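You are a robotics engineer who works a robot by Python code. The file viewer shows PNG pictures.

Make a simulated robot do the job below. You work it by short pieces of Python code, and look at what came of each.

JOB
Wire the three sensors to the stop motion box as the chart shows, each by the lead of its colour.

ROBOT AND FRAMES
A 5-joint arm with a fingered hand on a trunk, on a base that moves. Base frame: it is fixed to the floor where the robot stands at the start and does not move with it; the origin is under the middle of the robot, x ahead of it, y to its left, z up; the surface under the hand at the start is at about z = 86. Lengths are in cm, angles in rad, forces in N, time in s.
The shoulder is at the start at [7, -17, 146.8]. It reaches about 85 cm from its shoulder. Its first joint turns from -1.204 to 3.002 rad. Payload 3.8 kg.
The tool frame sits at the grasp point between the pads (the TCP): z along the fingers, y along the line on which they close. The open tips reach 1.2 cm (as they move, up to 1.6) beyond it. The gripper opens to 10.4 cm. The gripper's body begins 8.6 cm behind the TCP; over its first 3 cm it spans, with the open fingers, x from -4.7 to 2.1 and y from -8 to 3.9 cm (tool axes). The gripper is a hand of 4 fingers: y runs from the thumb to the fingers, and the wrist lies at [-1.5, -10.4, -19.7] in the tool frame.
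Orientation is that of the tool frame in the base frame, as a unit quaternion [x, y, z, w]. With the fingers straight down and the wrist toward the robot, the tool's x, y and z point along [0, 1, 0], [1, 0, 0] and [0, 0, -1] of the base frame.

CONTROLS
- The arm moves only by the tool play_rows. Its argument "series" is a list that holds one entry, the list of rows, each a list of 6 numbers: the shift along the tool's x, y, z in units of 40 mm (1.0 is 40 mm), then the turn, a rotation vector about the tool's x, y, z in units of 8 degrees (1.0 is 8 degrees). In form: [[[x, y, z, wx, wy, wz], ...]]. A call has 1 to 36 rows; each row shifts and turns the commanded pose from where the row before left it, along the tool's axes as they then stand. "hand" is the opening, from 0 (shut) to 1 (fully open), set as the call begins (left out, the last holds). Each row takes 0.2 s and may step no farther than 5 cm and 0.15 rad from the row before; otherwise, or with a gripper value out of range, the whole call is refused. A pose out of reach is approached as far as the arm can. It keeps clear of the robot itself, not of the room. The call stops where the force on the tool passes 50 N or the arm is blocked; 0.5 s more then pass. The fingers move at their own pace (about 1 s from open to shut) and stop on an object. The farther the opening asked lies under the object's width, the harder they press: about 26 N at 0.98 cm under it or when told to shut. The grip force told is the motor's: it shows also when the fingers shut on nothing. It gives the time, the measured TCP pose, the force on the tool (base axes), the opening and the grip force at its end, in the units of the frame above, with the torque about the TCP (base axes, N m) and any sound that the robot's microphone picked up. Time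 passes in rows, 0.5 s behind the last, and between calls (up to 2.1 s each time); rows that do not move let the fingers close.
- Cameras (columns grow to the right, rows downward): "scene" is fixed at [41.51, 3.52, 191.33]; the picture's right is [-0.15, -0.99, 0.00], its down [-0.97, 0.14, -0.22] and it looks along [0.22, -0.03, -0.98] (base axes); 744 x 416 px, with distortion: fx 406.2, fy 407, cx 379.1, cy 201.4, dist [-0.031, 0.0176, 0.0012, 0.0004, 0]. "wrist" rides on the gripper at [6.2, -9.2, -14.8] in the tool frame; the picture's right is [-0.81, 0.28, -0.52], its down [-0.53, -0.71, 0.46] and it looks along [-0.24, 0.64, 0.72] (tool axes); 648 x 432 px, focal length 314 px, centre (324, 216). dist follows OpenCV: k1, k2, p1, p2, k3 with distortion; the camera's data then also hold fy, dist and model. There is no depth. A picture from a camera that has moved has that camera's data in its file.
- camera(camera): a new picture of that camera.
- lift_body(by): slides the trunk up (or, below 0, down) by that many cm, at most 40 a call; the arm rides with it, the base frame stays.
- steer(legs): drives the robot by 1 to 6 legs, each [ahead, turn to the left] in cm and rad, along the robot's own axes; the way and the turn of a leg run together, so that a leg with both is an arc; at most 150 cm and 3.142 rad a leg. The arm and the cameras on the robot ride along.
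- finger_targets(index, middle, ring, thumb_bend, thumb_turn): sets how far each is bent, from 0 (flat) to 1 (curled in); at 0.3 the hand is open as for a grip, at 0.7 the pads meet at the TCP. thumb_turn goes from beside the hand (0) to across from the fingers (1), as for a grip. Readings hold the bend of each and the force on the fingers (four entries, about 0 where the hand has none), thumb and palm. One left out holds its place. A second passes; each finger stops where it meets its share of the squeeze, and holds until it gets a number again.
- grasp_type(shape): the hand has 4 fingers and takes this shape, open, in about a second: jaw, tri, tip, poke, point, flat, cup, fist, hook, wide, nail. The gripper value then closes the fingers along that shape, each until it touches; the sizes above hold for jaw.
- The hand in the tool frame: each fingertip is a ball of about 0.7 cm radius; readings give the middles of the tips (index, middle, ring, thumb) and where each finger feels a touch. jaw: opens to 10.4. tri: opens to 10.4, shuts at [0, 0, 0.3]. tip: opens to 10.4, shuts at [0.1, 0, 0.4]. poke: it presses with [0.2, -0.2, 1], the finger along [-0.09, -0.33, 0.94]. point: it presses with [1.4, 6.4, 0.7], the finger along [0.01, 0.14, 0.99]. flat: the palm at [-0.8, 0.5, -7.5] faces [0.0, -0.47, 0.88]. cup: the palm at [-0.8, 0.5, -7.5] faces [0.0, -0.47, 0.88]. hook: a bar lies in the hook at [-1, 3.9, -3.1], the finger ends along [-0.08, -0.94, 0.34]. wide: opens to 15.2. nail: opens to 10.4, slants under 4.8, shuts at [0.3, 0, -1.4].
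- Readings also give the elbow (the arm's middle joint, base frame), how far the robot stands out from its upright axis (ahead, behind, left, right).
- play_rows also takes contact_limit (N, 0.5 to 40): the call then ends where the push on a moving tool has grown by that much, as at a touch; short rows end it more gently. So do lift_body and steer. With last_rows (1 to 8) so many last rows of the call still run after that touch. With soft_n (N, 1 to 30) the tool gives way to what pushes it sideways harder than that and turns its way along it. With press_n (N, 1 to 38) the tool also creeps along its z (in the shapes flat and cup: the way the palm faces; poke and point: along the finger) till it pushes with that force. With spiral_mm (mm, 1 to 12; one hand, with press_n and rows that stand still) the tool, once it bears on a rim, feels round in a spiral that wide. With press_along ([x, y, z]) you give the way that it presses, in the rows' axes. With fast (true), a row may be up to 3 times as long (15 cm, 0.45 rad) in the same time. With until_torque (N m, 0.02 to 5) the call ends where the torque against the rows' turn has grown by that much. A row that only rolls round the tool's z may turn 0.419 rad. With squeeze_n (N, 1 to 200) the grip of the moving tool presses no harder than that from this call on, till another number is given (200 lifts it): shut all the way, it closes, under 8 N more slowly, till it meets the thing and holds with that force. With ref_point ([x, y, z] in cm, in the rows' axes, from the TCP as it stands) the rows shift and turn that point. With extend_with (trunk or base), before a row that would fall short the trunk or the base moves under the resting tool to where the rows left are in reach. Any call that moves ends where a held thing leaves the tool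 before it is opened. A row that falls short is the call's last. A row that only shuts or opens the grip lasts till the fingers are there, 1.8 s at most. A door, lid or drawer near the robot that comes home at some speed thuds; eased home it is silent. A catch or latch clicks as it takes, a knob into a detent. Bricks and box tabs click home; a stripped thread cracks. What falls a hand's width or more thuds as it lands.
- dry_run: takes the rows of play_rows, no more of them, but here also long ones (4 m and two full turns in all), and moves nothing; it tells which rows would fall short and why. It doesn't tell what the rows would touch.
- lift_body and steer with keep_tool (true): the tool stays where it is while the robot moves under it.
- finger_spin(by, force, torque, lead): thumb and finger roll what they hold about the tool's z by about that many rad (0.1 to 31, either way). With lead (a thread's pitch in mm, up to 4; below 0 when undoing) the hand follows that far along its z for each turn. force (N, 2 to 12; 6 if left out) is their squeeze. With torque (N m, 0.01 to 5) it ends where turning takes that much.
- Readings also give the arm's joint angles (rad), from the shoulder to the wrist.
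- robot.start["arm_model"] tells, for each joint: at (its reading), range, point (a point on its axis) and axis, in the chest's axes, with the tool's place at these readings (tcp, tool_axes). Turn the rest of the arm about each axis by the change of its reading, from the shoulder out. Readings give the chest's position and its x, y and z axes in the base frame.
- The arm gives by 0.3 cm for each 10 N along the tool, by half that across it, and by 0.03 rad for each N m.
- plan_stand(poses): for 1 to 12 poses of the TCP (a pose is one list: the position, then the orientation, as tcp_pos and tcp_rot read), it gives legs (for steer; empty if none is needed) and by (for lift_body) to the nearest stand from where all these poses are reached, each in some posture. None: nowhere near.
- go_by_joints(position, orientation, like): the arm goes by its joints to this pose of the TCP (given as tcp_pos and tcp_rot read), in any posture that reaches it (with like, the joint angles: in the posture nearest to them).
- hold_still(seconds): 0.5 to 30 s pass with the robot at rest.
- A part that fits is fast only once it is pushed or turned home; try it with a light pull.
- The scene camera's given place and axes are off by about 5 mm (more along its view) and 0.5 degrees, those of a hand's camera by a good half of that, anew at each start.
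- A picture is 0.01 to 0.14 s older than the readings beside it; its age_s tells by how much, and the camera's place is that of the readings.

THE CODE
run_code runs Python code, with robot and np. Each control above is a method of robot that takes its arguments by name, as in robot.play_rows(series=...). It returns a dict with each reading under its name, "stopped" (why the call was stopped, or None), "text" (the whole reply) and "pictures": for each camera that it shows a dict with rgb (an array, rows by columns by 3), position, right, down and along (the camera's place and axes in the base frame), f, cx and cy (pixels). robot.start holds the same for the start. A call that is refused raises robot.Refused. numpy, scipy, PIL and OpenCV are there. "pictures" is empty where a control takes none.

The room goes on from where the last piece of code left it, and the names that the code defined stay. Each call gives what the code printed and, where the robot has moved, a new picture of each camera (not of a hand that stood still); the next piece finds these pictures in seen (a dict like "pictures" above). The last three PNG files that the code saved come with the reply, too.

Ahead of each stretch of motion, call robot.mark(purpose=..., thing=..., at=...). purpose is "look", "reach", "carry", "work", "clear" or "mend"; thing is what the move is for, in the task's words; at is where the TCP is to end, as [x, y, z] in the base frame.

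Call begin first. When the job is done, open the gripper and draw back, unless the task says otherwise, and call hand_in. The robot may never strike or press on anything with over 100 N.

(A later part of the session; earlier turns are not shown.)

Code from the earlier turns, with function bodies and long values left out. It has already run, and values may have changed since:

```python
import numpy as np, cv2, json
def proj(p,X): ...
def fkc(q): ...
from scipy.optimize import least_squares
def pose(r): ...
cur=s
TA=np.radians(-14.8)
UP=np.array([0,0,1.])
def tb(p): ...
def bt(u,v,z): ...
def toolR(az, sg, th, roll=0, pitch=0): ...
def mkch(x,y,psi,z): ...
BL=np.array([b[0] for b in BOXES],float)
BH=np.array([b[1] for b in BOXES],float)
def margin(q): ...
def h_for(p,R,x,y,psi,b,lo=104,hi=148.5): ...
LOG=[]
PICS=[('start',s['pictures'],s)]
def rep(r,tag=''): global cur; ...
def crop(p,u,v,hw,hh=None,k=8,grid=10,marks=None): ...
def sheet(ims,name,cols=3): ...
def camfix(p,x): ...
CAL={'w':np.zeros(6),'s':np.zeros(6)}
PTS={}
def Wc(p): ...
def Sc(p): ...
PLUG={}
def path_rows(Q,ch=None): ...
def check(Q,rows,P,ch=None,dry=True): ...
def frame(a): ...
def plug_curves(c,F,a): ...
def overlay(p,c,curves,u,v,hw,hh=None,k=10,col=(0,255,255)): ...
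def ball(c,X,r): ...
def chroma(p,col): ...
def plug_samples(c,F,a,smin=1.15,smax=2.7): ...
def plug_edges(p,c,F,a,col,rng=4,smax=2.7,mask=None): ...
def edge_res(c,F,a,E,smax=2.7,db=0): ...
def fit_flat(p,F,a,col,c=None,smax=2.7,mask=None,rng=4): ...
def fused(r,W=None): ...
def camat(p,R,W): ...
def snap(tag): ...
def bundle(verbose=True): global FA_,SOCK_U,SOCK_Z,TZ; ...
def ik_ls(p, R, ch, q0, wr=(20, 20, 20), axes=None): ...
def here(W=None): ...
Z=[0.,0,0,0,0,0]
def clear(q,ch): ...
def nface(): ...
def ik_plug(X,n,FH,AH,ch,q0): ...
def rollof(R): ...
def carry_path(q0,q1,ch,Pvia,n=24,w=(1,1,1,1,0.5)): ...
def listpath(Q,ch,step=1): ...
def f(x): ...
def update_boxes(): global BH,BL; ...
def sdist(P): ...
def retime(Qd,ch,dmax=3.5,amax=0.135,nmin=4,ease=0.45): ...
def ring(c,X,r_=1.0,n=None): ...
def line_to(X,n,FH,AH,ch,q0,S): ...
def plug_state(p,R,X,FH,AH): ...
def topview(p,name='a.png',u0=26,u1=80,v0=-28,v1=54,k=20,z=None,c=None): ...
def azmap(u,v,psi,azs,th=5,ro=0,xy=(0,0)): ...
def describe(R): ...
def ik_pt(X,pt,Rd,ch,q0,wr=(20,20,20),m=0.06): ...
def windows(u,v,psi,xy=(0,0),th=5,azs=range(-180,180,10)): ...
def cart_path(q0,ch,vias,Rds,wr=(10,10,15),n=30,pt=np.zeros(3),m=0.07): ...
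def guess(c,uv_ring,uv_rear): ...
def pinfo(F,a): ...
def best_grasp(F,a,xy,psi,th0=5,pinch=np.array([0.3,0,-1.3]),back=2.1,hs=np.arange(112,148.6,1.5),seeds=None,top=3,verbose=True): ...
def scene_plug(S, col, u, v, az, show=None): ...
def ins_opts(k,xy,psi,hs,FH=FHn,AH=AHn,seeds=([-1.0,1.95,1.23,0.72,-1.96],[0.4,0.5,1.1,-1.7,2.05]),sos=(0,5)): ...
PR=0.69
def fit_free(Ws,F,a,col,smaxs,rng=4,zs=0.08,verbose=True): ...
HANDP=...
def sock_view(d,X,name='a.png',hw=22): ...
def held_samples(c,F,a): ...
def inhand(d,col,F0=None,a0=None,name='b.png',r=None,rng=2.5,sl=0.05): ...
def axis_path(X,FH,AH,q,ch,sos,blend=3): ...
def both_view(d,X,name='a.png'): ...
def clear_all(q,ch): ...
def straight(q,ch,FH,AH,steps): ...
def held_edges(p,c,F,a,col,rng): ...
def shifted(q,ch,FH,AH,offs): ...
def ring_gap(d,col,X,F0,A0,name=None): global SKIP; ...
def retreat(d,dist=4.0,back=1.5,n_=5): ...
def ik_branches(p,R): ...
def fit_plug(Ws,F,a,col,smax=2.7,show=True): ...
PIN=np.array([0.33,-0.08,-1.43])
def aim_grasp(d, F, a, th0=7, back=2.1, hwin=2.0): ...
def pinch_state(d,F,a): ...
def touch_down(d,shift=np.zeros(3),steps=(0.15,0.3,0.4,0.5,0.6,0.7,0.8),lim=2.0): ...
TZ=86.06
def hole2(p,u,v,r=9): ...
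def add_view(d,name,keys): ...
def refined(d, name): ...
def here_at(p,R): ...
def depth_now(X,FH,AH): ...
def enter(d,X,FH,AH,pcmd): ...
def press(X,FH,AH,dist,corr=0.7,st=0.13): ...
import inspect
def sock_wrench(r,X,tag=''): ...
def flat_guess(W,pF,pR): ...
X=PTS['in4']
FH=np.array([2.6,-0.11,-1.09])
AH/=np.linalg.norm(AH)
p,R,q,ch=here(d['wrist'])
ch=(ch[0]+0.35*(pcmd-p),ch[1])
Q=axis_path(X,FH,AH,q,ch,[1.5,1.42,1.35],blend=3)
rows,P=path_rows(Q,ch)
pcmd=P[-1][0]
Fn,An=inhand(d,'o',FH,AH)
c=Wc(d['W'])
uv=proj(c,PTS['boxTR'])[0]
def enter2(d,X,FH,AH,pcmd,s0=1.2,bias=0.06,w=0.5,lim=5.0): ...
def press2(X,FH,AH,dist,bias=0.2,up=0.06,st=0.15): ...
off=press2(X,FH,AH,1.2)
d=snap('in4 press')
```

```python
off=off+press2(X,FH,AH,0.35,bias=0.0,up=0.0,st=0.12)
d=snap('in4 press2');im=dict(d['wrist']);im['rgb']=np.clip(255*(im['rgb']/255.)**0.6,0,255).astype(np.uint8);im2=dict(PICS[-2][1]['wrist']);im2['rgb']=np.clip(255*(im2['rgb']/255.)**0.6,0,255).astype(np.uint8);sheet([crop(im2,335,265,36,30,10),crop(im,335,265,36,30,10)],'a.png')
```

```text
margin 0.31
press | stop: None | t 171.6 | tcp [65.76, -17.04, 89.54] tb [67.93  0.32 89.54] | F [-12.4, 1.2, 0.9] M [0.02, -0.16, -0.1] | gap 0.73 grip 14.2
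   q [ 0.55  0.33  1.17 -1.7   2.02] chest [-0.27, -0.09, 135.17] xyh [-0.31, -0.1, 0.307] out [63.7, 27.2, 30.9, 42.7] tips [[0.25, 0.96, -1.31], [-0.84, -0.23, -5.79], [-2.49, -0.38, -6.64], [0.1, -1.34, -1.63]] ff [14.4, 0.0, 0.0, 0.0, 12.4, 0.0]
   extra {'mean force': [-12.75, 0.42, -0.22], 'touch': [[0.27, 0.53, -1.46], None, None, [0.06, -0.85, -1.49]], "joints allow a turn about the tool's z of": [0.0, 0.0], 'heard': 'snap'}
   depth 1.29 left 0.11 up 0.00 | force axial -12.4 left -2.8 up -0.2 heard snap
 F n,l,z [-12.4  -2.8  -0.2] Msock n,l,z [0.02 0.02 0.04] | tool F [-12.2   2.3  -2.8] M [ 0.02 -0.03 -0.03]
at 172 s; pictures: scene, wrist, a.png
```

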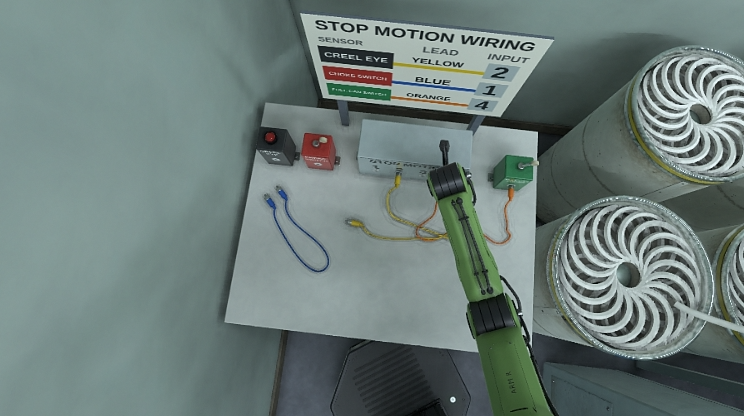

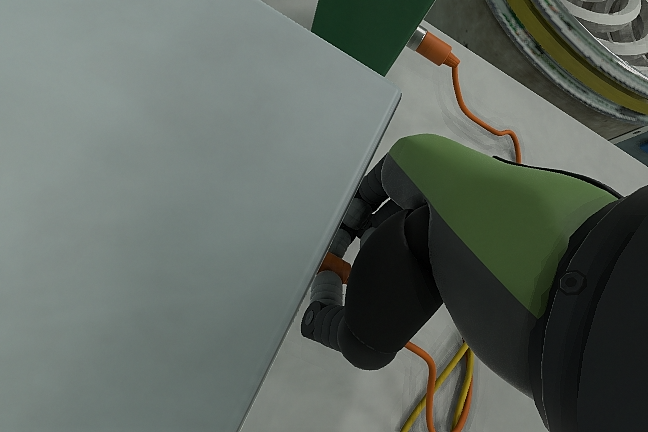

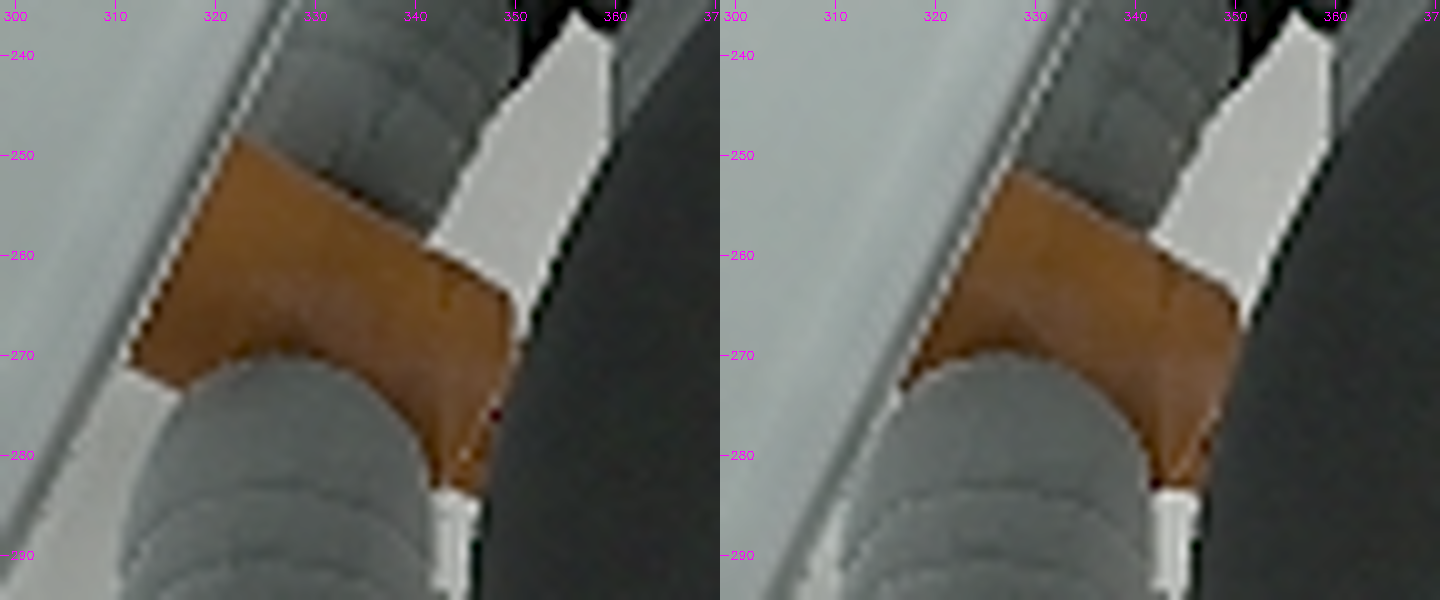

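```python
def pull(X,FH,AH,off,extra=3.5,k=17.0):
    p,R,q,ch=here();n=nface();Fa=-(np.array(cur['mean force'])@n);dist=(Fa+extra)/k
    Q=shifted(q,ch,PIN,AH,[(-n*dist-off*0.8)*x for x in (0.3,0.6,0.85,1.0)]);rows,P=path_rows(Q,ch)
    r=rep(robot.play_rows(series=[rows+[Z,Z]]),'pull');depth_now(X,FH,AH)
robot.mark(purpose='work',thing='light pull on the orange plug in input 4',at=list(np.round(d['pose'][0]-nface()*0.3,2)))
pull(X,FH,AH,off);d=snap('in4 pull')
```

```text
pull | stop: None | t 173.5 | tcp [65.47, -17.16, 89.57] tb [67.68  0.13 89.57] | F [-1.2, -0.2, 1.8] M [0.0, -0.04, -0.01] | gap 0.71 grip 14.5
   q [ 0.53  0.33  1.2  -1.71  2.02] chest [-0.0, -0.04, 135.23] xyh [-0.3, -0.1, 0.307] out [63.4, 27.2, 30.9, 42.5] tips [[0.39, 0.84, -1.43], [-0.84, -0.23, -5.79], [-2.49, -0.38, -6.64], [0.34, -1.31, -1.52]] ff [13.1, 0.0, 0.0, 0.0, 13.3, 0.0]
   extra {'mean force': [-2.01, -0.48, 1.76], 'touch': [[0.34, 0.63, -1.4], None, None, [0.23, -0.78, -1.48]], "joints allow a turn about the tool's z of": [0.0, 0.0]}
   depth 1.10 left 0.05 up 0.13 | force axial -1.8 left -1.0 up 1.8 heard None
at 174 s; pictures: scene, wrist
```

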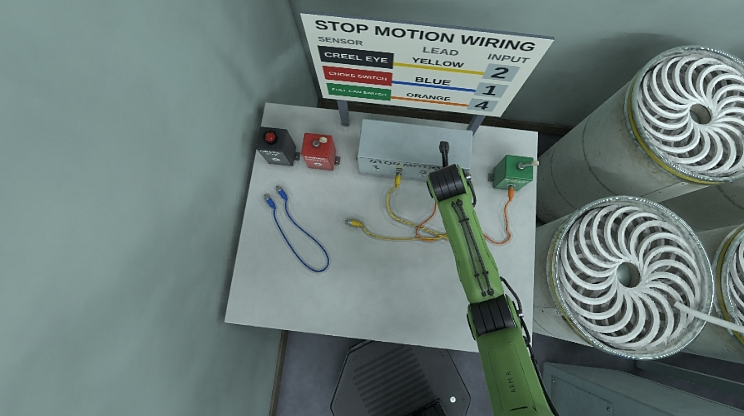

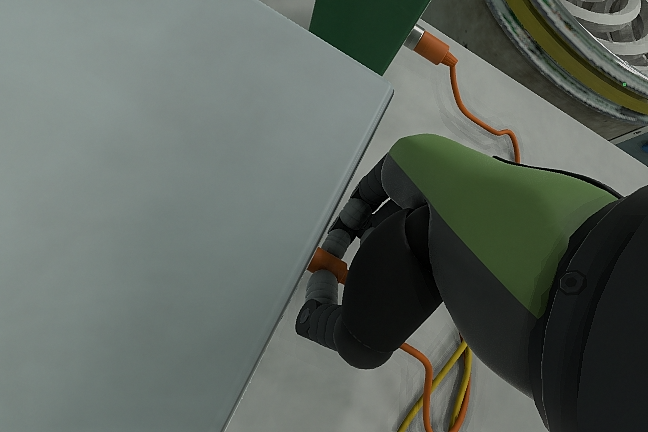

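```python
p,R,q,ch=here();n=nface()
Q=shifted(q,ch,PIN,AH,[(-n*0.42+UP*0.04)*x for x in (0.5,1.0)]);rows,P=path_rows(Q,ch)
r=rep(robot.play_rows(series=[rows+[Z,Z]]),'pull');depth_now(X,FH,AH);d=snap('in4 pull2')
```

```text
pull | stop: None | t 174.5 | tcp [65.46, -17.18, 89.52] tb [67.68  0.11 89.52] | F [5.3, -1.7, 0.6] M [0.04, 0.06, -0.03] | gap 0.68 grip 14.0
   q [ 0.52  0.33  1.22 -1.72  2.02] chest [0.1, -0.02, 135.14] xyh [-0.3, -0.1, 0.307] out [63.3, 27.2, 30.9, 42.4] tips [[0.39, 0.84, -1.43], [-0.84, -0.23, -5.79], [-2.49, -0.38, -6.64], [0.38, -1.41, -1.52]] ff [13.0, 0.0, 0.0, 0.0, 12.9, 0.0]
   extra {'mean force': [5.0, -2.08, 0.96], 'touch': [[0.45, 0.53, -1.41], None, None, [0.39, -0.82, -1.46]], "joints allow a turn about the tool's z of": [0.0, 0.0]}
   depth 0.95 left 0.10 up 0.03 | force axial 5.4 left -0.7 up 1.0 heard None
at 175 s; pictures: scene, wrist
```

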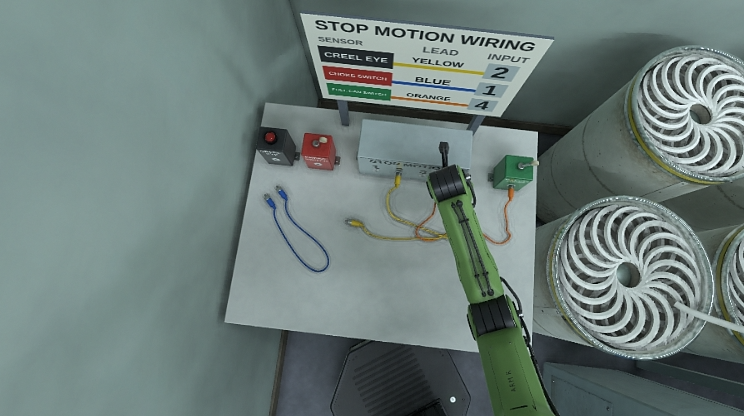

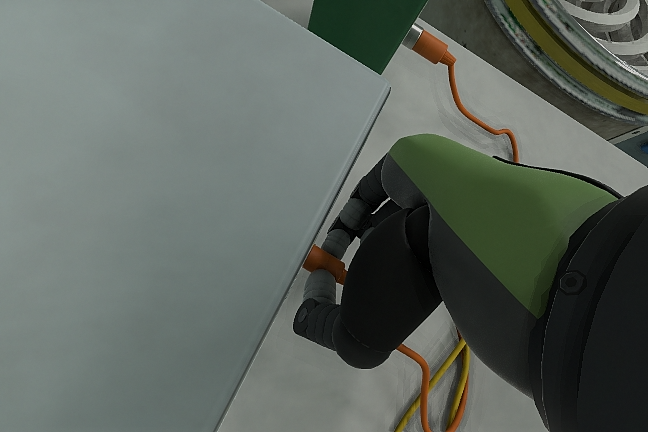

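```python
rows,P=retreat(d,5.0,3.0);print(tb(P[-1][0]))
robot.mark(purpose='clear',thing='orange lead plug in input 4',at=list(np.round(P[-1][0],2)))
r=rep(robot.play_rows(series=[[Z]+rows],hand=0.25,squeeze_n=10),'release')
d=snap('in4 released');topview(d['scene'])
c=Wc(d['W']);n=nface();uv=proj(c,X-n*1.5)[0];sheet([overlay(d['W'],c,plug_curves(c,X,n),*uv,45,36,10)],'b.png')
for k,col,u_,v_,az_ in (('y1','y',56.5,21.5,88),('b1','b',59.4,45,43),('b2','b',62,42,43)): PLUG[k]=scene_plug(d['scene'],col,u_,v_,az_)
print(BL,BH)
```

```text
rows 5 max [1.5  0.01] min clear (1.1, 9) min margin 0.06 tcp z min 89.6
[64.56 -1.88 94.12]
release | stop: None | t 177.9 | tcp [61.7, -18.32, 94.01] tb [64.33 -1.95 94.01] | F [-0.6, 0.3, 0.1] M [0.0, -0.03, 0.0] | gap 2.64 grip 0.2
   q [ 0.44  0.37  1.5  -1.95  2.02] chest [-0.06, -0.03, 135.21] xyh [-0.31, -0.1, 0.307] out [60.0, 27.2, 30.9, 42.5] tips [[0.16, 2.02, -1.36], [-0.81, -0.34, -4.68], [-2.41, -0.72, -5.57], [0.43, -2.13, -1.49]] ff [0.0, 0.1, 0.1, 0.0, 0.0, 0.0]
   extra {"joints allow a turn about the tool's z of": [0.0, 0.0]}
  scene centre [56.17 21.93] az 84.1 misfit 0.01
  scene centre [59.54 44.65] az 44.4 misfit 0.01
  scene centre [62.2  41.95] az 44.9 misfit 0.01
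[[  27.8  -25.4   80. ]
 [  70.1   -4.8   86. ]
 [  70.1  -20.8   86. ]
 [  72.3  -20.8   96. ]
 [  70.1   29.3   86. ]
 [  72.3   29.3   96. ]
 [  70.1   40.3   86. ]
 [  71.5   42.    97. ]
 [  81.   -11.   103. ]
 [-100.    54.     0. ]
 [-100.  -100.     0. ]] [[ 87.7   51.5   86.15]
 [ 80.    22.    99.9 ]
 [ 76.   -14.    96.8 ]
 [ 73.8  -16.5  102.  ]
 [ 76.    36.1   96.8 ]
 [ 73.8   33.7  102.1 ]
 [ 76.1   47.    97.7 ]
 [ 74.7   45.3   99.5 ]
 [ 84.    33.   132.  ]
 [200.    70.   300.  ]
 [ 20.   -58.   170.  ]]
at 178 s; pictures: scene, wrist, a.png, b.png
```

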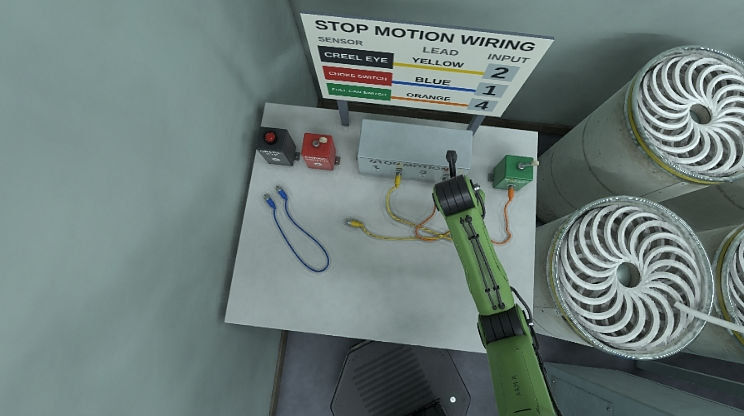

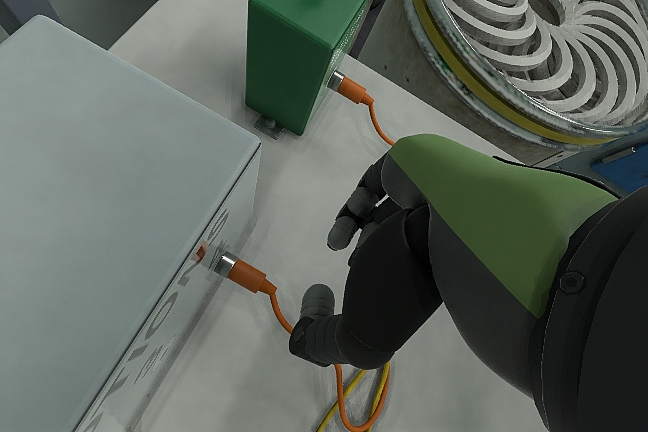

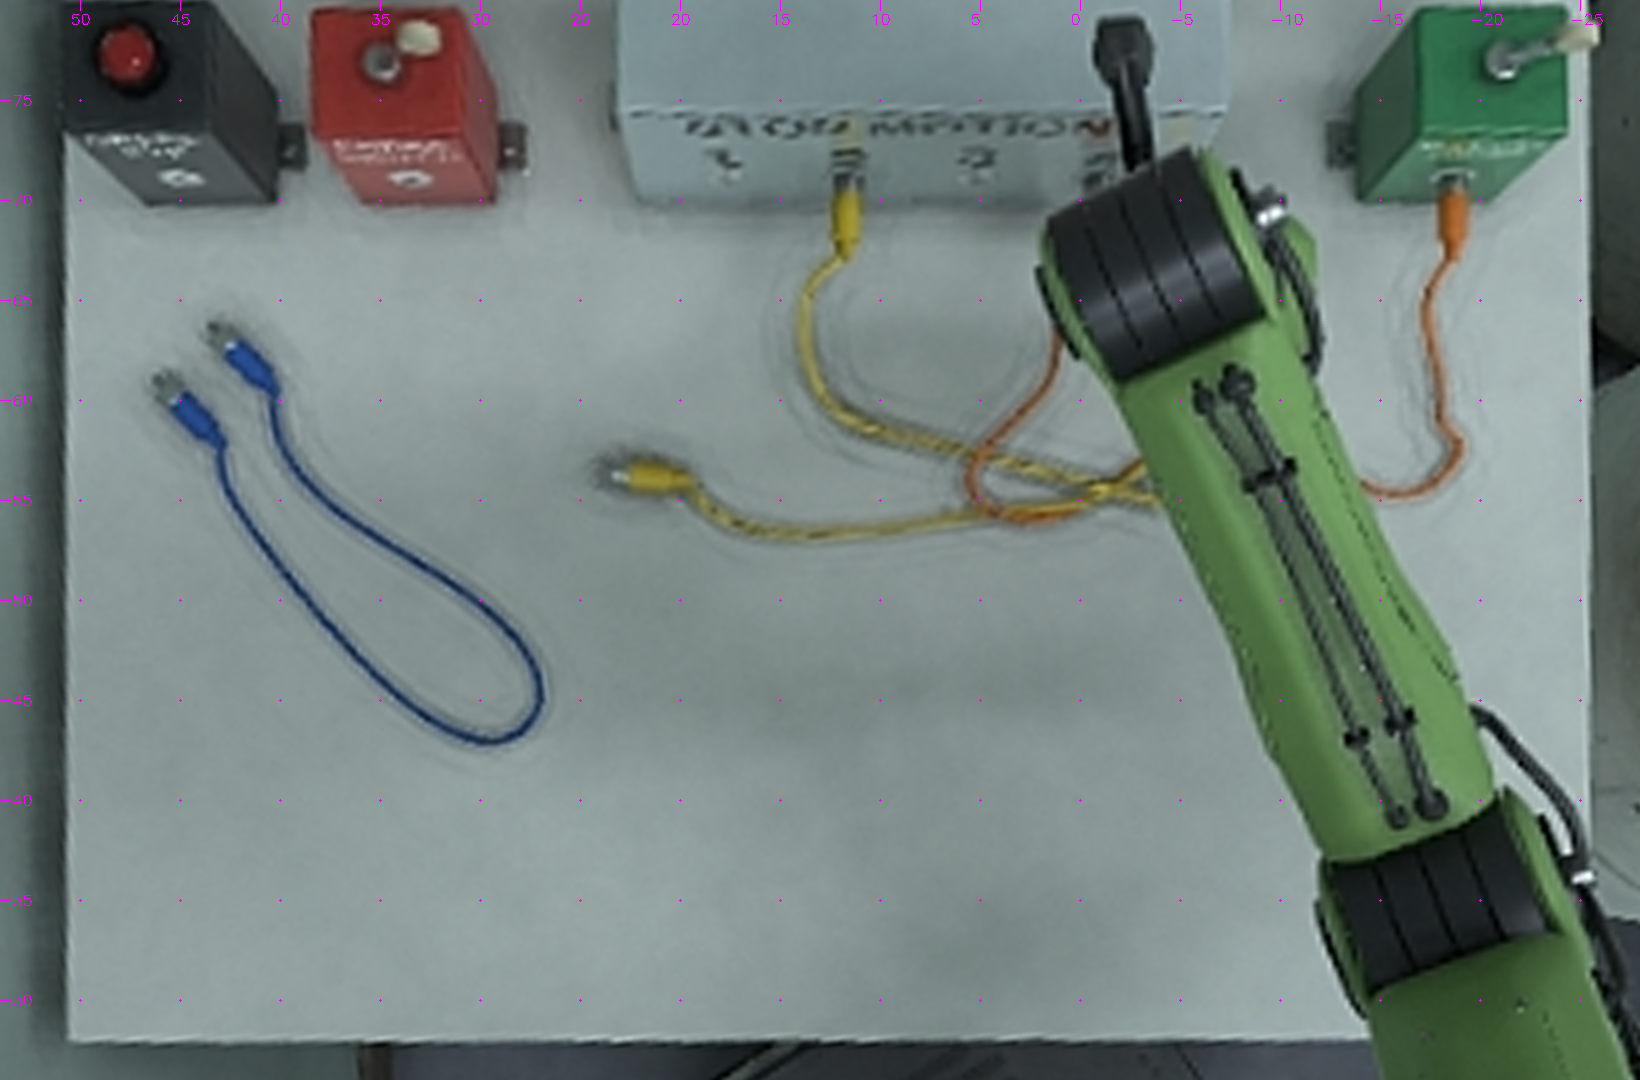

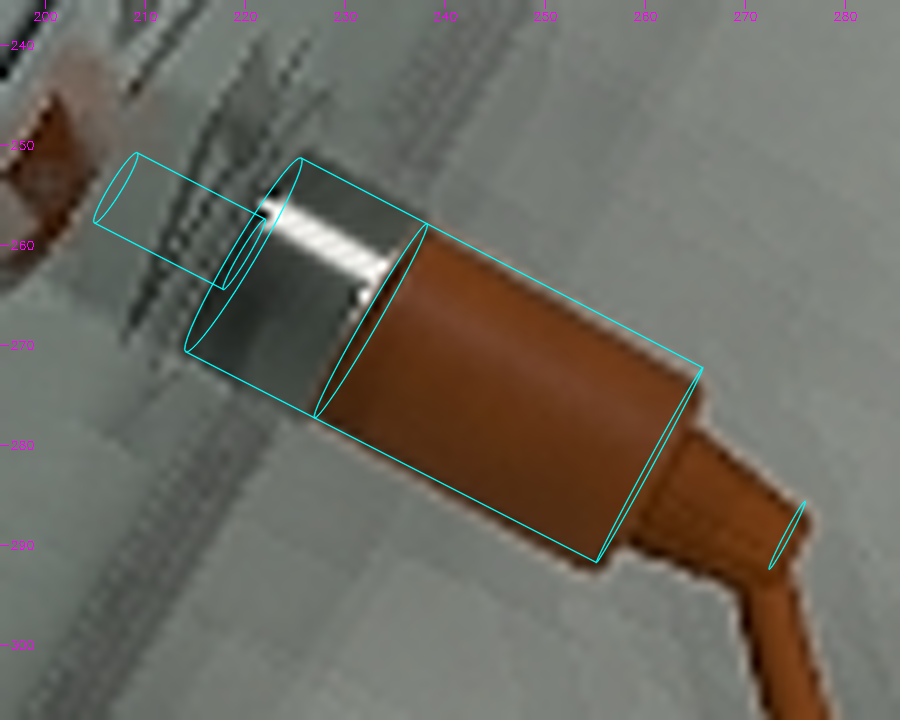

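```python
names=[t for t,_,_ in PICS];dA=PICS[names.index('o1 a')][1];dB=PICS[names.index('o1 lifted')][1]
def gam(p,g=0.6):
    q_=dict(p);q_['rgb']=np.clip(255*(p['rgb']/255.)**g,0,255).astype(np.uint8);return q_
sheet([crop(gam(dA['scene']),280,372,40,44,10),crop(gam(dA['W']),262,130,80,88,5,grid=20)],'a.png')
sheet([crop(gam(dA['scene']),310,70,60,70,7)],'b.png')
```

```text
at 178 s; pictures: a.png, b.png
```

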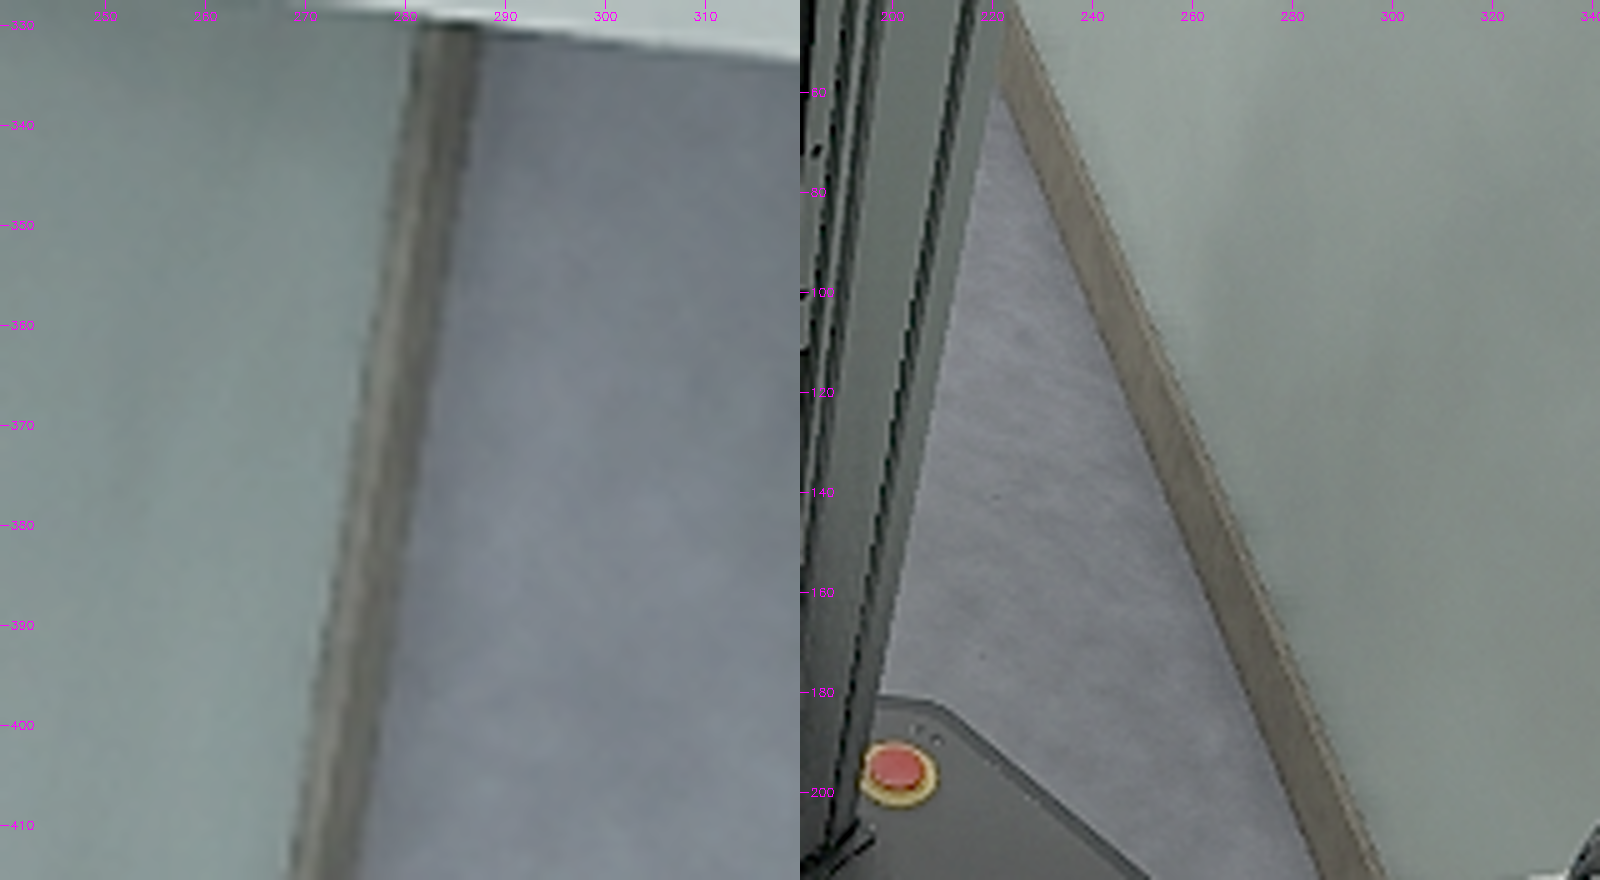

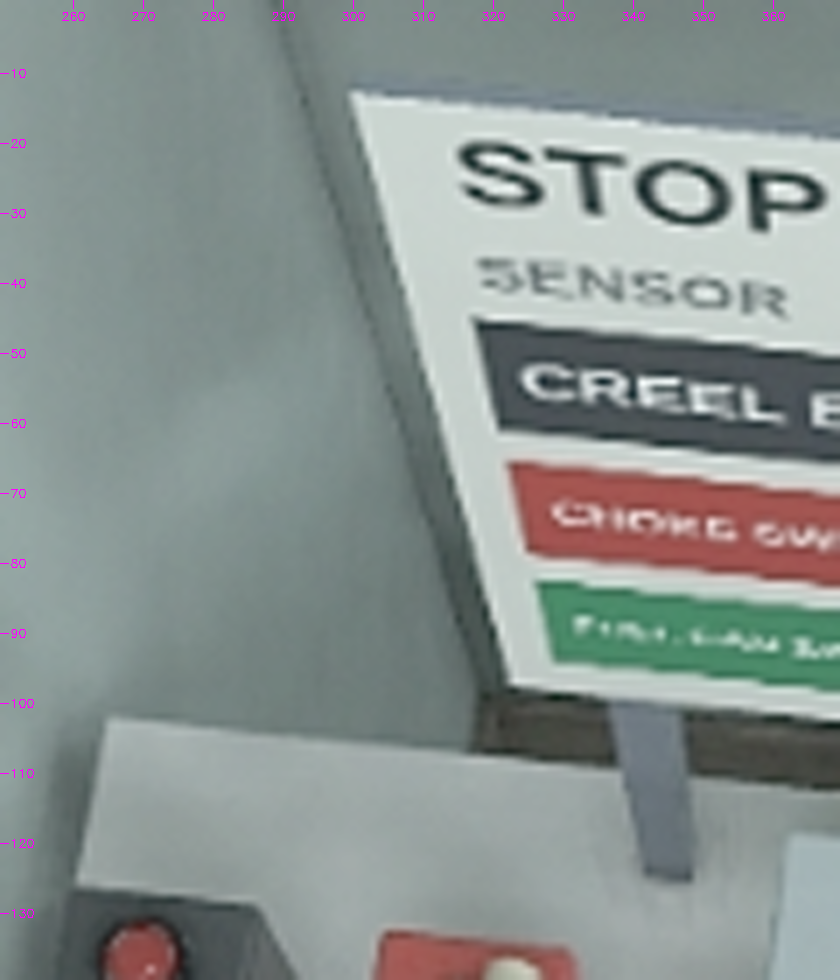

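```python
def hit(c,uv,z):
    so=least_squares(lambda x:proj(c,bt(x[0],x[1],z))[0]-uv,[20,50]);return np.round(so.x,1)
cs_=Sc(dA['scene']);cw=Wc(dA['W'])
print('floor edge',[hit(cs_,uv,0) for uv in((287.7,331),(275.2,414))],[hit(cw,uv,0) for uv in((221.3,60),(285.5,215))])
for z in (7,8,9,10): print('top edge z',z,[hit(cs_,uv,z) for uv in((281.3,331),(268.3,414),(317.5,100))],[hit(cw,uv,z) for uv in((225,42),(298.5,215))])
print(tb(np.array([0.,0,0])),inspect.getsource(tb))
```

```text
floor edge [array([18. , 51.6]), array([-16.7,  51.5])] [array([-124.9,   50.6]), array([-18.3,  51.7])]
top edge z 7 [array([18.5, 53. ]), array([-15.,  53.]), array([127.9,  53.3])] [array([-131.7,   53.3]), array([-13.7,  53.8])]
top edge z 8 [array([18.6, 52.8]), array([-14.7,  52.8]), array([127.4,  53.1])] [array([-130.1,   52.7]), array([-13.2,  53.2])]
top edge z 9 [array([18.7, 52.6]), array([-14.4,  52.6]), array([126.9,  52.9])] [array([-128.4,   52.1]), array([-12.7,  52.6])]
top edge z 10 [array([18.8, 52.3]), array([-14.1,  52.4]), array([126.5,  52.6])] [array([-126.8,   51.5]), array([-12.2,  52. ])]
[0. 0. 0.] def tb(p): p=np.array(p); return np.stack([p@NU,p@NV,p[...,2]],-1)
at 178 s; pictures: none, as the robot has not moved
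```

```python
BL[9,1]=52.6
print([(i,t) for i,(t,_,_) in enumerate(PICS)][:32])
for i,(t,l_) in enumerate(LOG[:18]): print(i,t,l_['clock'],np.round(tb(l_['tcp_pos']),2),l_['shape'],l_['finger_gap'],l_['grasp_force'],l_['fingertips'],l_.get('touch'),l_['finger forces'],l_['bend'],describe(pose(l_)[1]))
sheet([crop(gam(d['W']),345,270,75,110,5,grid=20),crop(gam(PICS[3][1]['W']),320,270,75,110,5,grid=20)],'a.png')
```

```text
[(0, 'start'), (1, 'turned'), (2, 'swung'), (3, 'over o2'), (4, 'at o2'), (5, 'shut o2'), (6, 'pre green'), (7, 'green 2.4'), (8, 'after drop'), (9, 'over cord'), (10, 'at cord'), (11, 'pinched'), (12, 'drawn'), (13, 'released'), (14, 'raised'), (15, 'raised2'), (16, 'nail open'), (17, 'nail high'), (18, 'nail over o2'), (19, 'nail at o2'), (20, 'nail shut'), (21, 'pre green 2'), (22, 'green 1.45'), (23, 'green push'), (24, 'green push2'), (25, 'green push3'), (26, 'green press'), (27, 'green press2'), (28, 'green pull'), (29, 'green pull2'), (30, 'green released'), (31, 'green up')]
0 tri 0.9 [ 47.68 -14.73 114.  ] tri 10.19 0.0 [[0.91, 5.78, 0.31], [-0.9, 5.96, 0.44], [-2.51, -0.68, -4.99], [0.02, -5.89, 0.25]] None [0.0, 0.1, 0.0, 0.0, 0.0, 0.0] [0.31, 0.3, 0.92, 0.3, 0.97] [104.8   0.   -0. ]
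1 turn 2.5 [ 49.84  -0.08 114.09] tri 10.19 0.0 [[0.91, 5.78, 0.31], [-0.9, 5.96, 0.44], [-2.53, -0.78, -5.52], [-0.02, -6.04, 0.18]] None [0.0, 0.0, 0.0, 0.1, 0.0, 0.1] [0.31, 0.3, 0.95, 0.3, 0.97] [121.9   0.1   0.1]
2 swing 6.3 [ 42.43  -4.69 112.42] tri 2.79 0.0 [[0.97, 2.16, 0.44], [-0.8, 2.14, 0.45], [-2.53, -0.78, -5.52], [0.06, -2.15, 0.31]] None [0.0, 0.0, 0.1, 0.0, 0.1, 0.1] [0.6, 0.59, 0.95, 0.6, 1.0] [-138.3    9.    -2.8]
3 down 8.9 [42.41 -4.78 93.66] tri 2.79 0.0 [[0.97, 2.16, 0.44], [-0.8, 2.14, 0.45], [-2.53, -0.78, -5.52], [0.06, -2.15, 0.31]] None [0.0, 0.1, 0.0, 0.0, 0.0, 0.0] [0.6, 0.59, 0.95, 0.6, 1.0] [-138.3    9.    -3. ]
4 down 10.2 [42.58 -4.83 88.14] tri 2.79 0.0 [[0.97, 2.16, 0.44], [-0.8, 2.14, 0.45], [-2.53, -0.78, -5.52], [0.06, -2.15, 0.31]] None [0.0, 0.1, 0.0, 0.0, 0.1, 0.0] [0.6, 0.59, 0.95, 0.6, 1.0] [-138.2    8.9   -2.8]
5 touch 11.7 [42.41 -5.   87.27] tri 2.79 0.0 [[0.97, 2.16, 0.44], [-0.8, 2.14, 0.45], [-2.53, -0.78, -5.52], [0.06, -2.15, 0.31]] [None, [-0.84, 3.79, 0.13], None, None] [0.0, 0.6, 0.0, 0.0, 0.1, 0.0] [0.6, 0.59, 0.95, 0.6, 1.0] [-139.5    8.4   -2.6]
6 shut 13.4 [42.42 -4.95 87.31] tri 0.72 15.4 [[0.76, 1.06, 0.27], [-0.94, 1.08, 0.45], [-2.5, -0.67, -6.13], [0.05, -1.12, 0.35]] [[0.75, 0.69, 0.59], [-0.8, 0.64, 0.49], None, [0.03, -0.58, 0.51]] [5.3, 8.1, 0.1, 0.0, 15.0, 0.1] [0.68, 0.67, 0.99, 0.68, 1.0] [-139.4    8.4   -2.4]
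7 lift 19.7 [42.5  -4.92 90.3 ] tri 0.65 15.0 [[0.76, 1.07, 0.35], [-0.94, 1.08, 0.45], [-2.53, -0.39, -6.63], [-0.12, -1.1, 0.3]] [[0.77, 0.66, 0.62], [-0.91, 0.75, 0.49], None, [-0.12, -0.52, 0.51]] [4.5, 8.5, 0.0, 0.0, 13.2, 0.1] [0.68, 0.67, 1.0, 0.68, 1.0] [-139.3    8.5   -2.5]
8 carry 25.5 [ 62.89 -18.17  91.82] tri 0.65 15.1 [[0.84, 0.98, 0.41], [-0.94, 1.08, 0.45], [-2.53, -0.39, -6.63], [0.02, -1.11, 0.3]] [[0.9, 0.6, 0.62], [-0.92, 0.59, 0.5], None, [-0.09, -0.51, 0.46]] [4.8, 7.9, 0.0, 0.1, 12.5, 0.0] [0.68, 0.67, 1.0, 0.68, 1.0] [-6.   5.7 76. ]
9 align 28.7 [ 65.46 -18.02  91.27] tri 0.54 20.0 [[0.79, 0.91, 0.25], [-0.76, 1.11, 0.49], [-2.53, -0.39, -6.63], [-0.05, -0.99, 0.33]] [[0.79, 0.62, 0.55], [-0.66, 0.65, 0.49], None, [-0.05, -0.6, 0.53]] [6.1, 10.9, 0.1, 0.0, 15.9, 0.0] [0.7, 0.67, 1.0, 0.69, 1.0] [-8.   6.9 69.9]
10 to cord 39.7 [58.37 -3.23 93.43] tri 3.41 0.0 [[0.9, 2.4, 0.39], [-0.85, 2.34, 0.37], [-2.56, -0.68, -5.48], [-0.02, -2.44, 0.28]] None [0.0, 0.1, 0.1, 0.0, 0.1, 0.0] [0.57, 0.57, 0.95, 0.56, 1.0] [-174.    -0.1   15.9]
11 shift 42.9 [60.03 -2.28 93.83] tri 2.58 0.1 [[0.73, 1.93, 0.32], [-0.9, 1.89, 0.4], [-2.5, -0.67, -5.66], [-0.04, -1.96, 0.25]] None [0.1, 0.0, 0.1, 0.1, 0.0, 0.0] [0.61, 0.61, 0.95, 0.6, 1.0] [-170.2   -6.3   17. ]
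12 down 44.4 [60.03 -2.27 88.44] tri 2.47 0.0 [[0.79, 2.03, 0.41], [-0.89, 1.97, 0.38], [-2.46, -0.71, -5.51], [-0.04, -1.96, 0.25]] None [0.0, 0.0, 0.0, 0.0, 0.0, 0.0] [0.6, 0.6, 0.95, 0.6, 1.0] [-170.1   -6.2   17.2]
13 pinch 47.1 [59.94 -2.41 88.47] tri 0.03 9.6 [[0.88, 0.17, 0.43], [-0.87, 0.39, 0.46], [-2.44, -0.75, -5.81], [-0.05, -0.88, 0.46]] None [0.2, 0.0, 0.0, 0.1, 0.1, 0.0] [0.71, 0.71, 0.97, 0.7, 1.0] [-170.1   -6.2   17.2]
14 draw 51.4 [ 43.51 -14.93  88.86] tri 0.03 9.7 [[0.87, 0.02, 0.31], [-0.87, 0.39, 0.46], [-2.52, -0.52, -6.58], [-0.16, -0.93, 0.35]] None [0.0, 0.1, 0.0, 0.1, 0.0, 0.0] [0.71, 0.7, 1.0, 0.7, 1.0] [-165.7   33.9  -23.2]
15 open 54.8 [ 43.52 -14.93  88.86] tri 2.55 0.0 [[0.87, 1.96, 0.42], [-0.89, 2.05, 0.29], [-2.52, -0.66, -5.53], [-0.02, -2.16, 0.27]] None [0.0, 0.1, 0.0, 0.0, 0.1, 0.1] [0.6, 0.6, 0.95, 0.6, 1.0] [-165.9   33.7  -23.2]
16 up 59.4 [ 43.62 -14.99 116.69] tri 2.55 0.0 [[0.87, 1.96, 0.42], [-0.89, 2.05, 0.29], [-2.52, -0.66, -5.53], [-0.02, -2.16, 0.27]] None [0.1, 0.1, 0.1, 0.0, 0.0, 0.0] [0.6, 0.6, 0.95, 0.6, 1.0] [-166.    33.9  -23.4]
17 nail 60.3 [ 43.61 -14.96 116.74] nail 9.73 0.0 [[0.11, 5.84, 0.22], [-0.83, -0.36, -4.15], [-2.52, -0.66, -5.53], [-0.03, -5.8, 0.24]] None [0.0, 0.0, 0.1, 0.0, 0.0, 0.0] [0.31, 0.9, 0.95, 0.35, 0.98] [-165.9   33.8  -23.6]
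at 178 s; pictures: a.png
```

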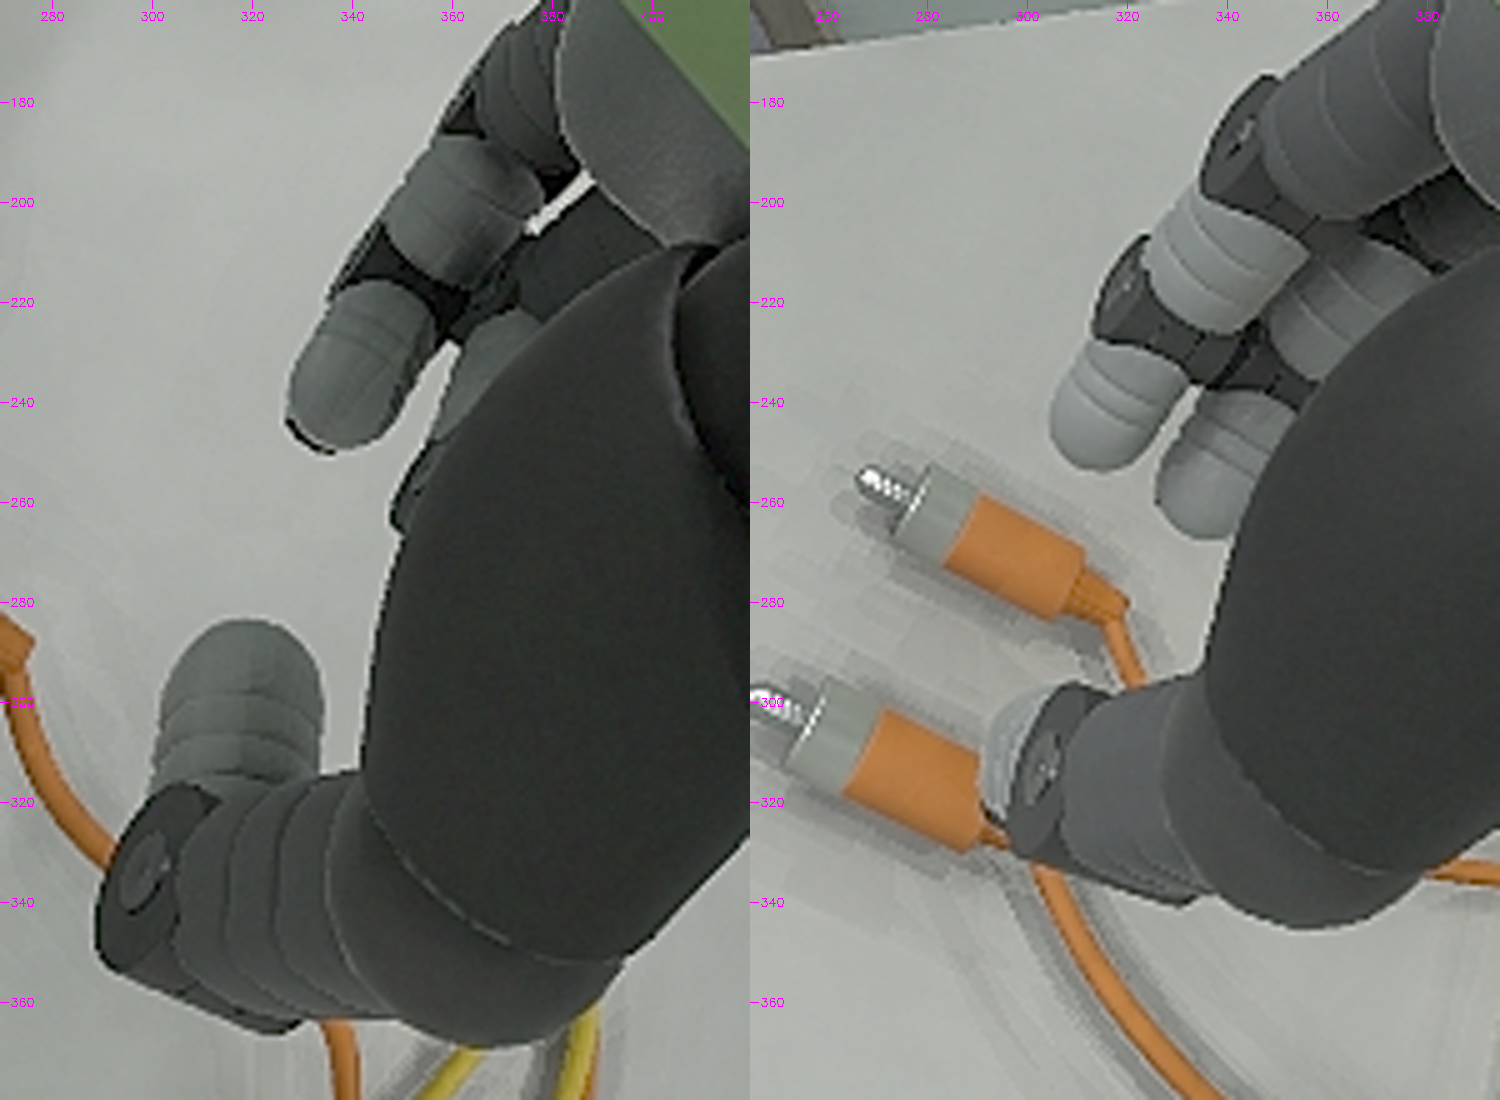

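```python
ct=camfix(camat(np.zeros(3),np.eye(3),d['wrist']),CAL['w'])
def ray(c,uv):
    r_=c['along']+c['right']*(uv[0]-c['cx'])/c['f']+c['down']*(uv[1]-c['cy'])/c['f'];return r_/np.linalg.norm(r_)
def onx(uv,x): r_=ray(ct,uv);return np.round(ct['position']+r_*(x-ct['position'][0])/r_[0],2)
print('tips px nail',proj(ct,[[0.3,-2.13,-1.49],[0.2,2.02,-1.36]]),'tri',proj(ct,[[0.0,-2.15,0.31],[0.85,2.16,0.44]]))
for nm,uv in (('nail thumb cap',(298.3,334)),('tri thumb cap',(302.3,311.5))):
    print(nm,[onx(uv,x) for x in (0.8,1.0,1.2,1.4)])
for nm,uv in (('nail thumb joint',(313,341)),('tri thumb joint',(317,318))):
    print(nm,[onx(uv,x) for x in (-0.1,0.1,0.3,0.5)])
for nm,uv in (('nail index dip',(349.5,217)),('nail index pip',(371,186)),('tri index dip',(329,222)),('tri index pip',(354,192))):
    print(nm,[onx(uv,x) for x in (0.2,0.4,0.6,0.8,1.0)])
for nm,uv in (('tri index dip cap',(319,217)),('tri index pip cap',(342.5,186))):
    print(nm,[onx(uv,x) for x in (1.4,1.6,1.8)])
print(robot.start.keys())
```

```text
tips px nail [[317.57 299.42]
 [338.6  238.43]] tri [[305.23 310.94]
 [315.06 242.81]]
nail thumb cap [array([ 0.8 , -4.23, -1.83]), array([ 1.  , -4.42, -2.32]), array([ 1.2 , -4.61, -2.82]), array([ 1.4 , -4.79, -3.31])]
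tri thumb cap [array([ 0.8 , -3.02, -1.36]), array([ 1.  , -3.25, -1.87]), array([ 1.2 , -3.48, -2.39]), array([ 1.4 , -3.71, -2.9 ])]
nail thumb joint [array([-0.1 , -4.1 , -1.58]), array([ 0.1 , -4.27, -2.01]), array([ 0.3 , -4.43, -2.44]), array([ 0.5 , -4.59, -2.87])]
tri thumb joint [array([-0.1 , -2.87, -1.22]), array([ 0.1 , -3.08, -1.67]), array([ 0.3 , -3.28, -2.11]), array([ 0.5 , -3.48, -2.55])]
nail index dip [array([ 0.2 ,  3.44, -1.91]), array([ 0.4 ,  3.01, -2.35]), array([ 0.6 ,  2.58, -2.79]), array([ 0.8 ,  2.15, -3.23]), array([ 1.  ,  1.72, -3.68])]
nail index pip [array([ 0.2 ,  5.04, -3.51]), array([ 0.4 ,  4.55, -3.9 ]), array([ 0.6 ,  4.07, -4.28]), array([ 0.8 ,  3.59, -4.67]), array([ 1.  ,  3.1 , -5.06])]
tri index dip [array([0.2 , 4.88, 1.16]), array([0.4 , 4.4 , 0.62]), array([0.6 , 3.92, 0.07]), array([ 0.8 ,  3.44, -0.48]), array([ 1.  ,  2.97, -1.03])]
tri index pip [array([ 0.2 ,  6.13, -1.36]), array([ 0.4 ,  5.61, -1.83]), array([ 0.6 ,  5.09, -2.29]), array([ 0.8 ,  4.57, -2.75]), array([ 1.  ,  4.05, -3.21])]
tri index dip cap [array([ 1.4 ,  3.71, -0.04]), array([ 1.6 ,  3.16, -0.67]), array([ 1.8 ,  2.61, -1.31])]
tri index pip cap [array([ 1.4 ,  5.11, -2.13]), array([ 1.6 ,  4.5 , -2.67]), array([ 1.8 ,  3.89, -3.22])]
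dict_keys(['stopped', 'text', 'clock', 'tcp_pos', 'tcp_rot', 'wrist_force', 'moment', 'finger_gap', 'grasp_force', 'shape', 'bend', 'finger forces', 'fingertips', 'joint angles', 'elbow', 'trunk travel left (down, up)', 'robot x, y, heading', 'stands out', 'chest position', 'chest axes', 'pictures', 'arm_model'])
at 178 s; pictures: none, as the robot has not moved
```

```python
HN=HANDP.copy();HT=HANDP.copy()
HT[0]=[0.15,1.05,0.4,0.72];HT[1]=[0,-1.15,0.3,0.75];HT[2]=[0.3,2.6,-0.7,0.85];HT[3]=[0.7,4.1,-2.8,0.95];HT[8]=[0.15,-2.4,-1.8,0.9];HT[9]=[0.3,-4.1,-4.6,1.4]
PINN=PIN.copy();PINT=np.array([0.08,-0.05,0.35])
def wallgap(q,ch):
    p,R,P,_=fkc(q);pts=np.r_[[P[2],(P[1]+P[2])/2,P[2]*.67+P[3]*.33,P[2]*.33+P[3]*.67,P[3],P[4]],HANDP[:,:3]@R.T+p];rad=np.r_[[6.5,6.5,5.5,5,4.5,4.2],HANDP[:,3]]
    g=52.6-(tb(pts@ch[1].T+ch[0])[:,1]+rad);return round(float(g.min()),1),int(g.argmin())
def pick_opts(u,v,az,uv,psi,pin,ths,back=2.1,ro=0):
    xy=bt(uv[0],uv[1],0);a=np.array([np.cos(np.radians(az)+TA),np.sin(np.radians(az)+TA),0]);Xp=bt(u,v,TZ+PR)+a*(1.5-back);o=[]
    for th in ths:
        Rd=toolR(np.radians(az)+TA,1,np.radians(th),np.radians(ro))
        for b in (0,1):
            for h,q_ in h_for(Xp-Rd@pin,Rd,xy[0],xy[1],np.radians(psi),b,lo=112):
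                if margin(q_)>0.05: o.append((th,round(h,1),q_,round(margin(q_),2),wallgap(q_,mkch(xy[0],xy[1],np.radians(psi),h))))
    return o
import time;t0=time.time()
for uv in ((0,0),(8,8),(12,14),(4,14),(12,4)):
    for psi in (30,45,60,75,90):
        o=pick_opts(62.2,41.95,45,uv,psi,PINT,(10,15,20,25,30,35))
        print(uv,psi,'b2',['th%d h%.0f m%.2f w%.1f'%(x[0],x[1],x[3],x[4][0]) for x in o])
print(time.time()-t0)
```

```text
(0, 0) 30 b2 []
(0, 0) 45 b2 []
(0, 0) 60 b2 []
(0, 0) 75 b2 ['th10 h132 m0.34 w-0.1', 'th15 h132 m0.36 w0.9', 'th20 h131 m0.36 w1.9', 'th25 h129 m0.35 w2.9', 'th30 h127 m0.33 w3.9', 'th35 h124 m0.30 w4.9']
(0, 0) 90 b2 ['th25 h146 m0.47 w2.9', 'th30 h144 m0.33 w3.9', 'th35 h142 m0.21 w4.9']
(8, 8) 30 b2 []
(8, 8) 45 b2 []
(8, 8) 60 b2 []
(8, 8) 75 b2 ['th10 h143 m0.40 w-0.1', 'th15 h140 m0.35 w0.9', 'th20 h137 m0.30 w1.9', 'th25 h134 m0.25 w2.9', 'th30 h131 m0.21 w3.9', 'th35 h127 m0.16 w4.9']
(8, 8) 90 b2 ['th30 h146 m0.08 w3.9']
(12, 14) 30 b2 []
(12, 14) 45 b2 []
(12, 14) 60 b2 []
(12, 14) 75 b2 ['th10 h145 m0.38 w-0.1', 'th15 h142 m0.32 w0.9', 'th20 h138 m0.26 w1.9', 'th25 h135 m0.20 w2.9', 'th30 h131 m0.14 w3.9', 'th35 h128 m0.09 w4.9']
(12, 14) 90 b2 ['th25 h148 m0.06 w2.9']
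(4, 14) 30 b2 []
(4, 14) 45 b2 []
(4, 14) 60 b2 []
(4, 14) 75 b2 ['th15 h148 m0.60 w0.9', 'th20 h145 m0.49 w1.9', 'th25 h142 m0.38 w2.9', 'th30 h138 m0.26 w3.9', 'th35 h135 m0.13 w4.9']
(4, 14) 90 b2 []
(12, 4) 30 b2 []
(12, 4) 45 b2 []
(12, 4) 60 b2 []
(12, 4) 75 b2 []
(12, 4) 90 b2 ['th25 h146 m0.22 w2.9', 'th30 h142 m0.12 w3.9']
1.977325201034546
at 178 s; pictures: none, as the robot has not moved
```

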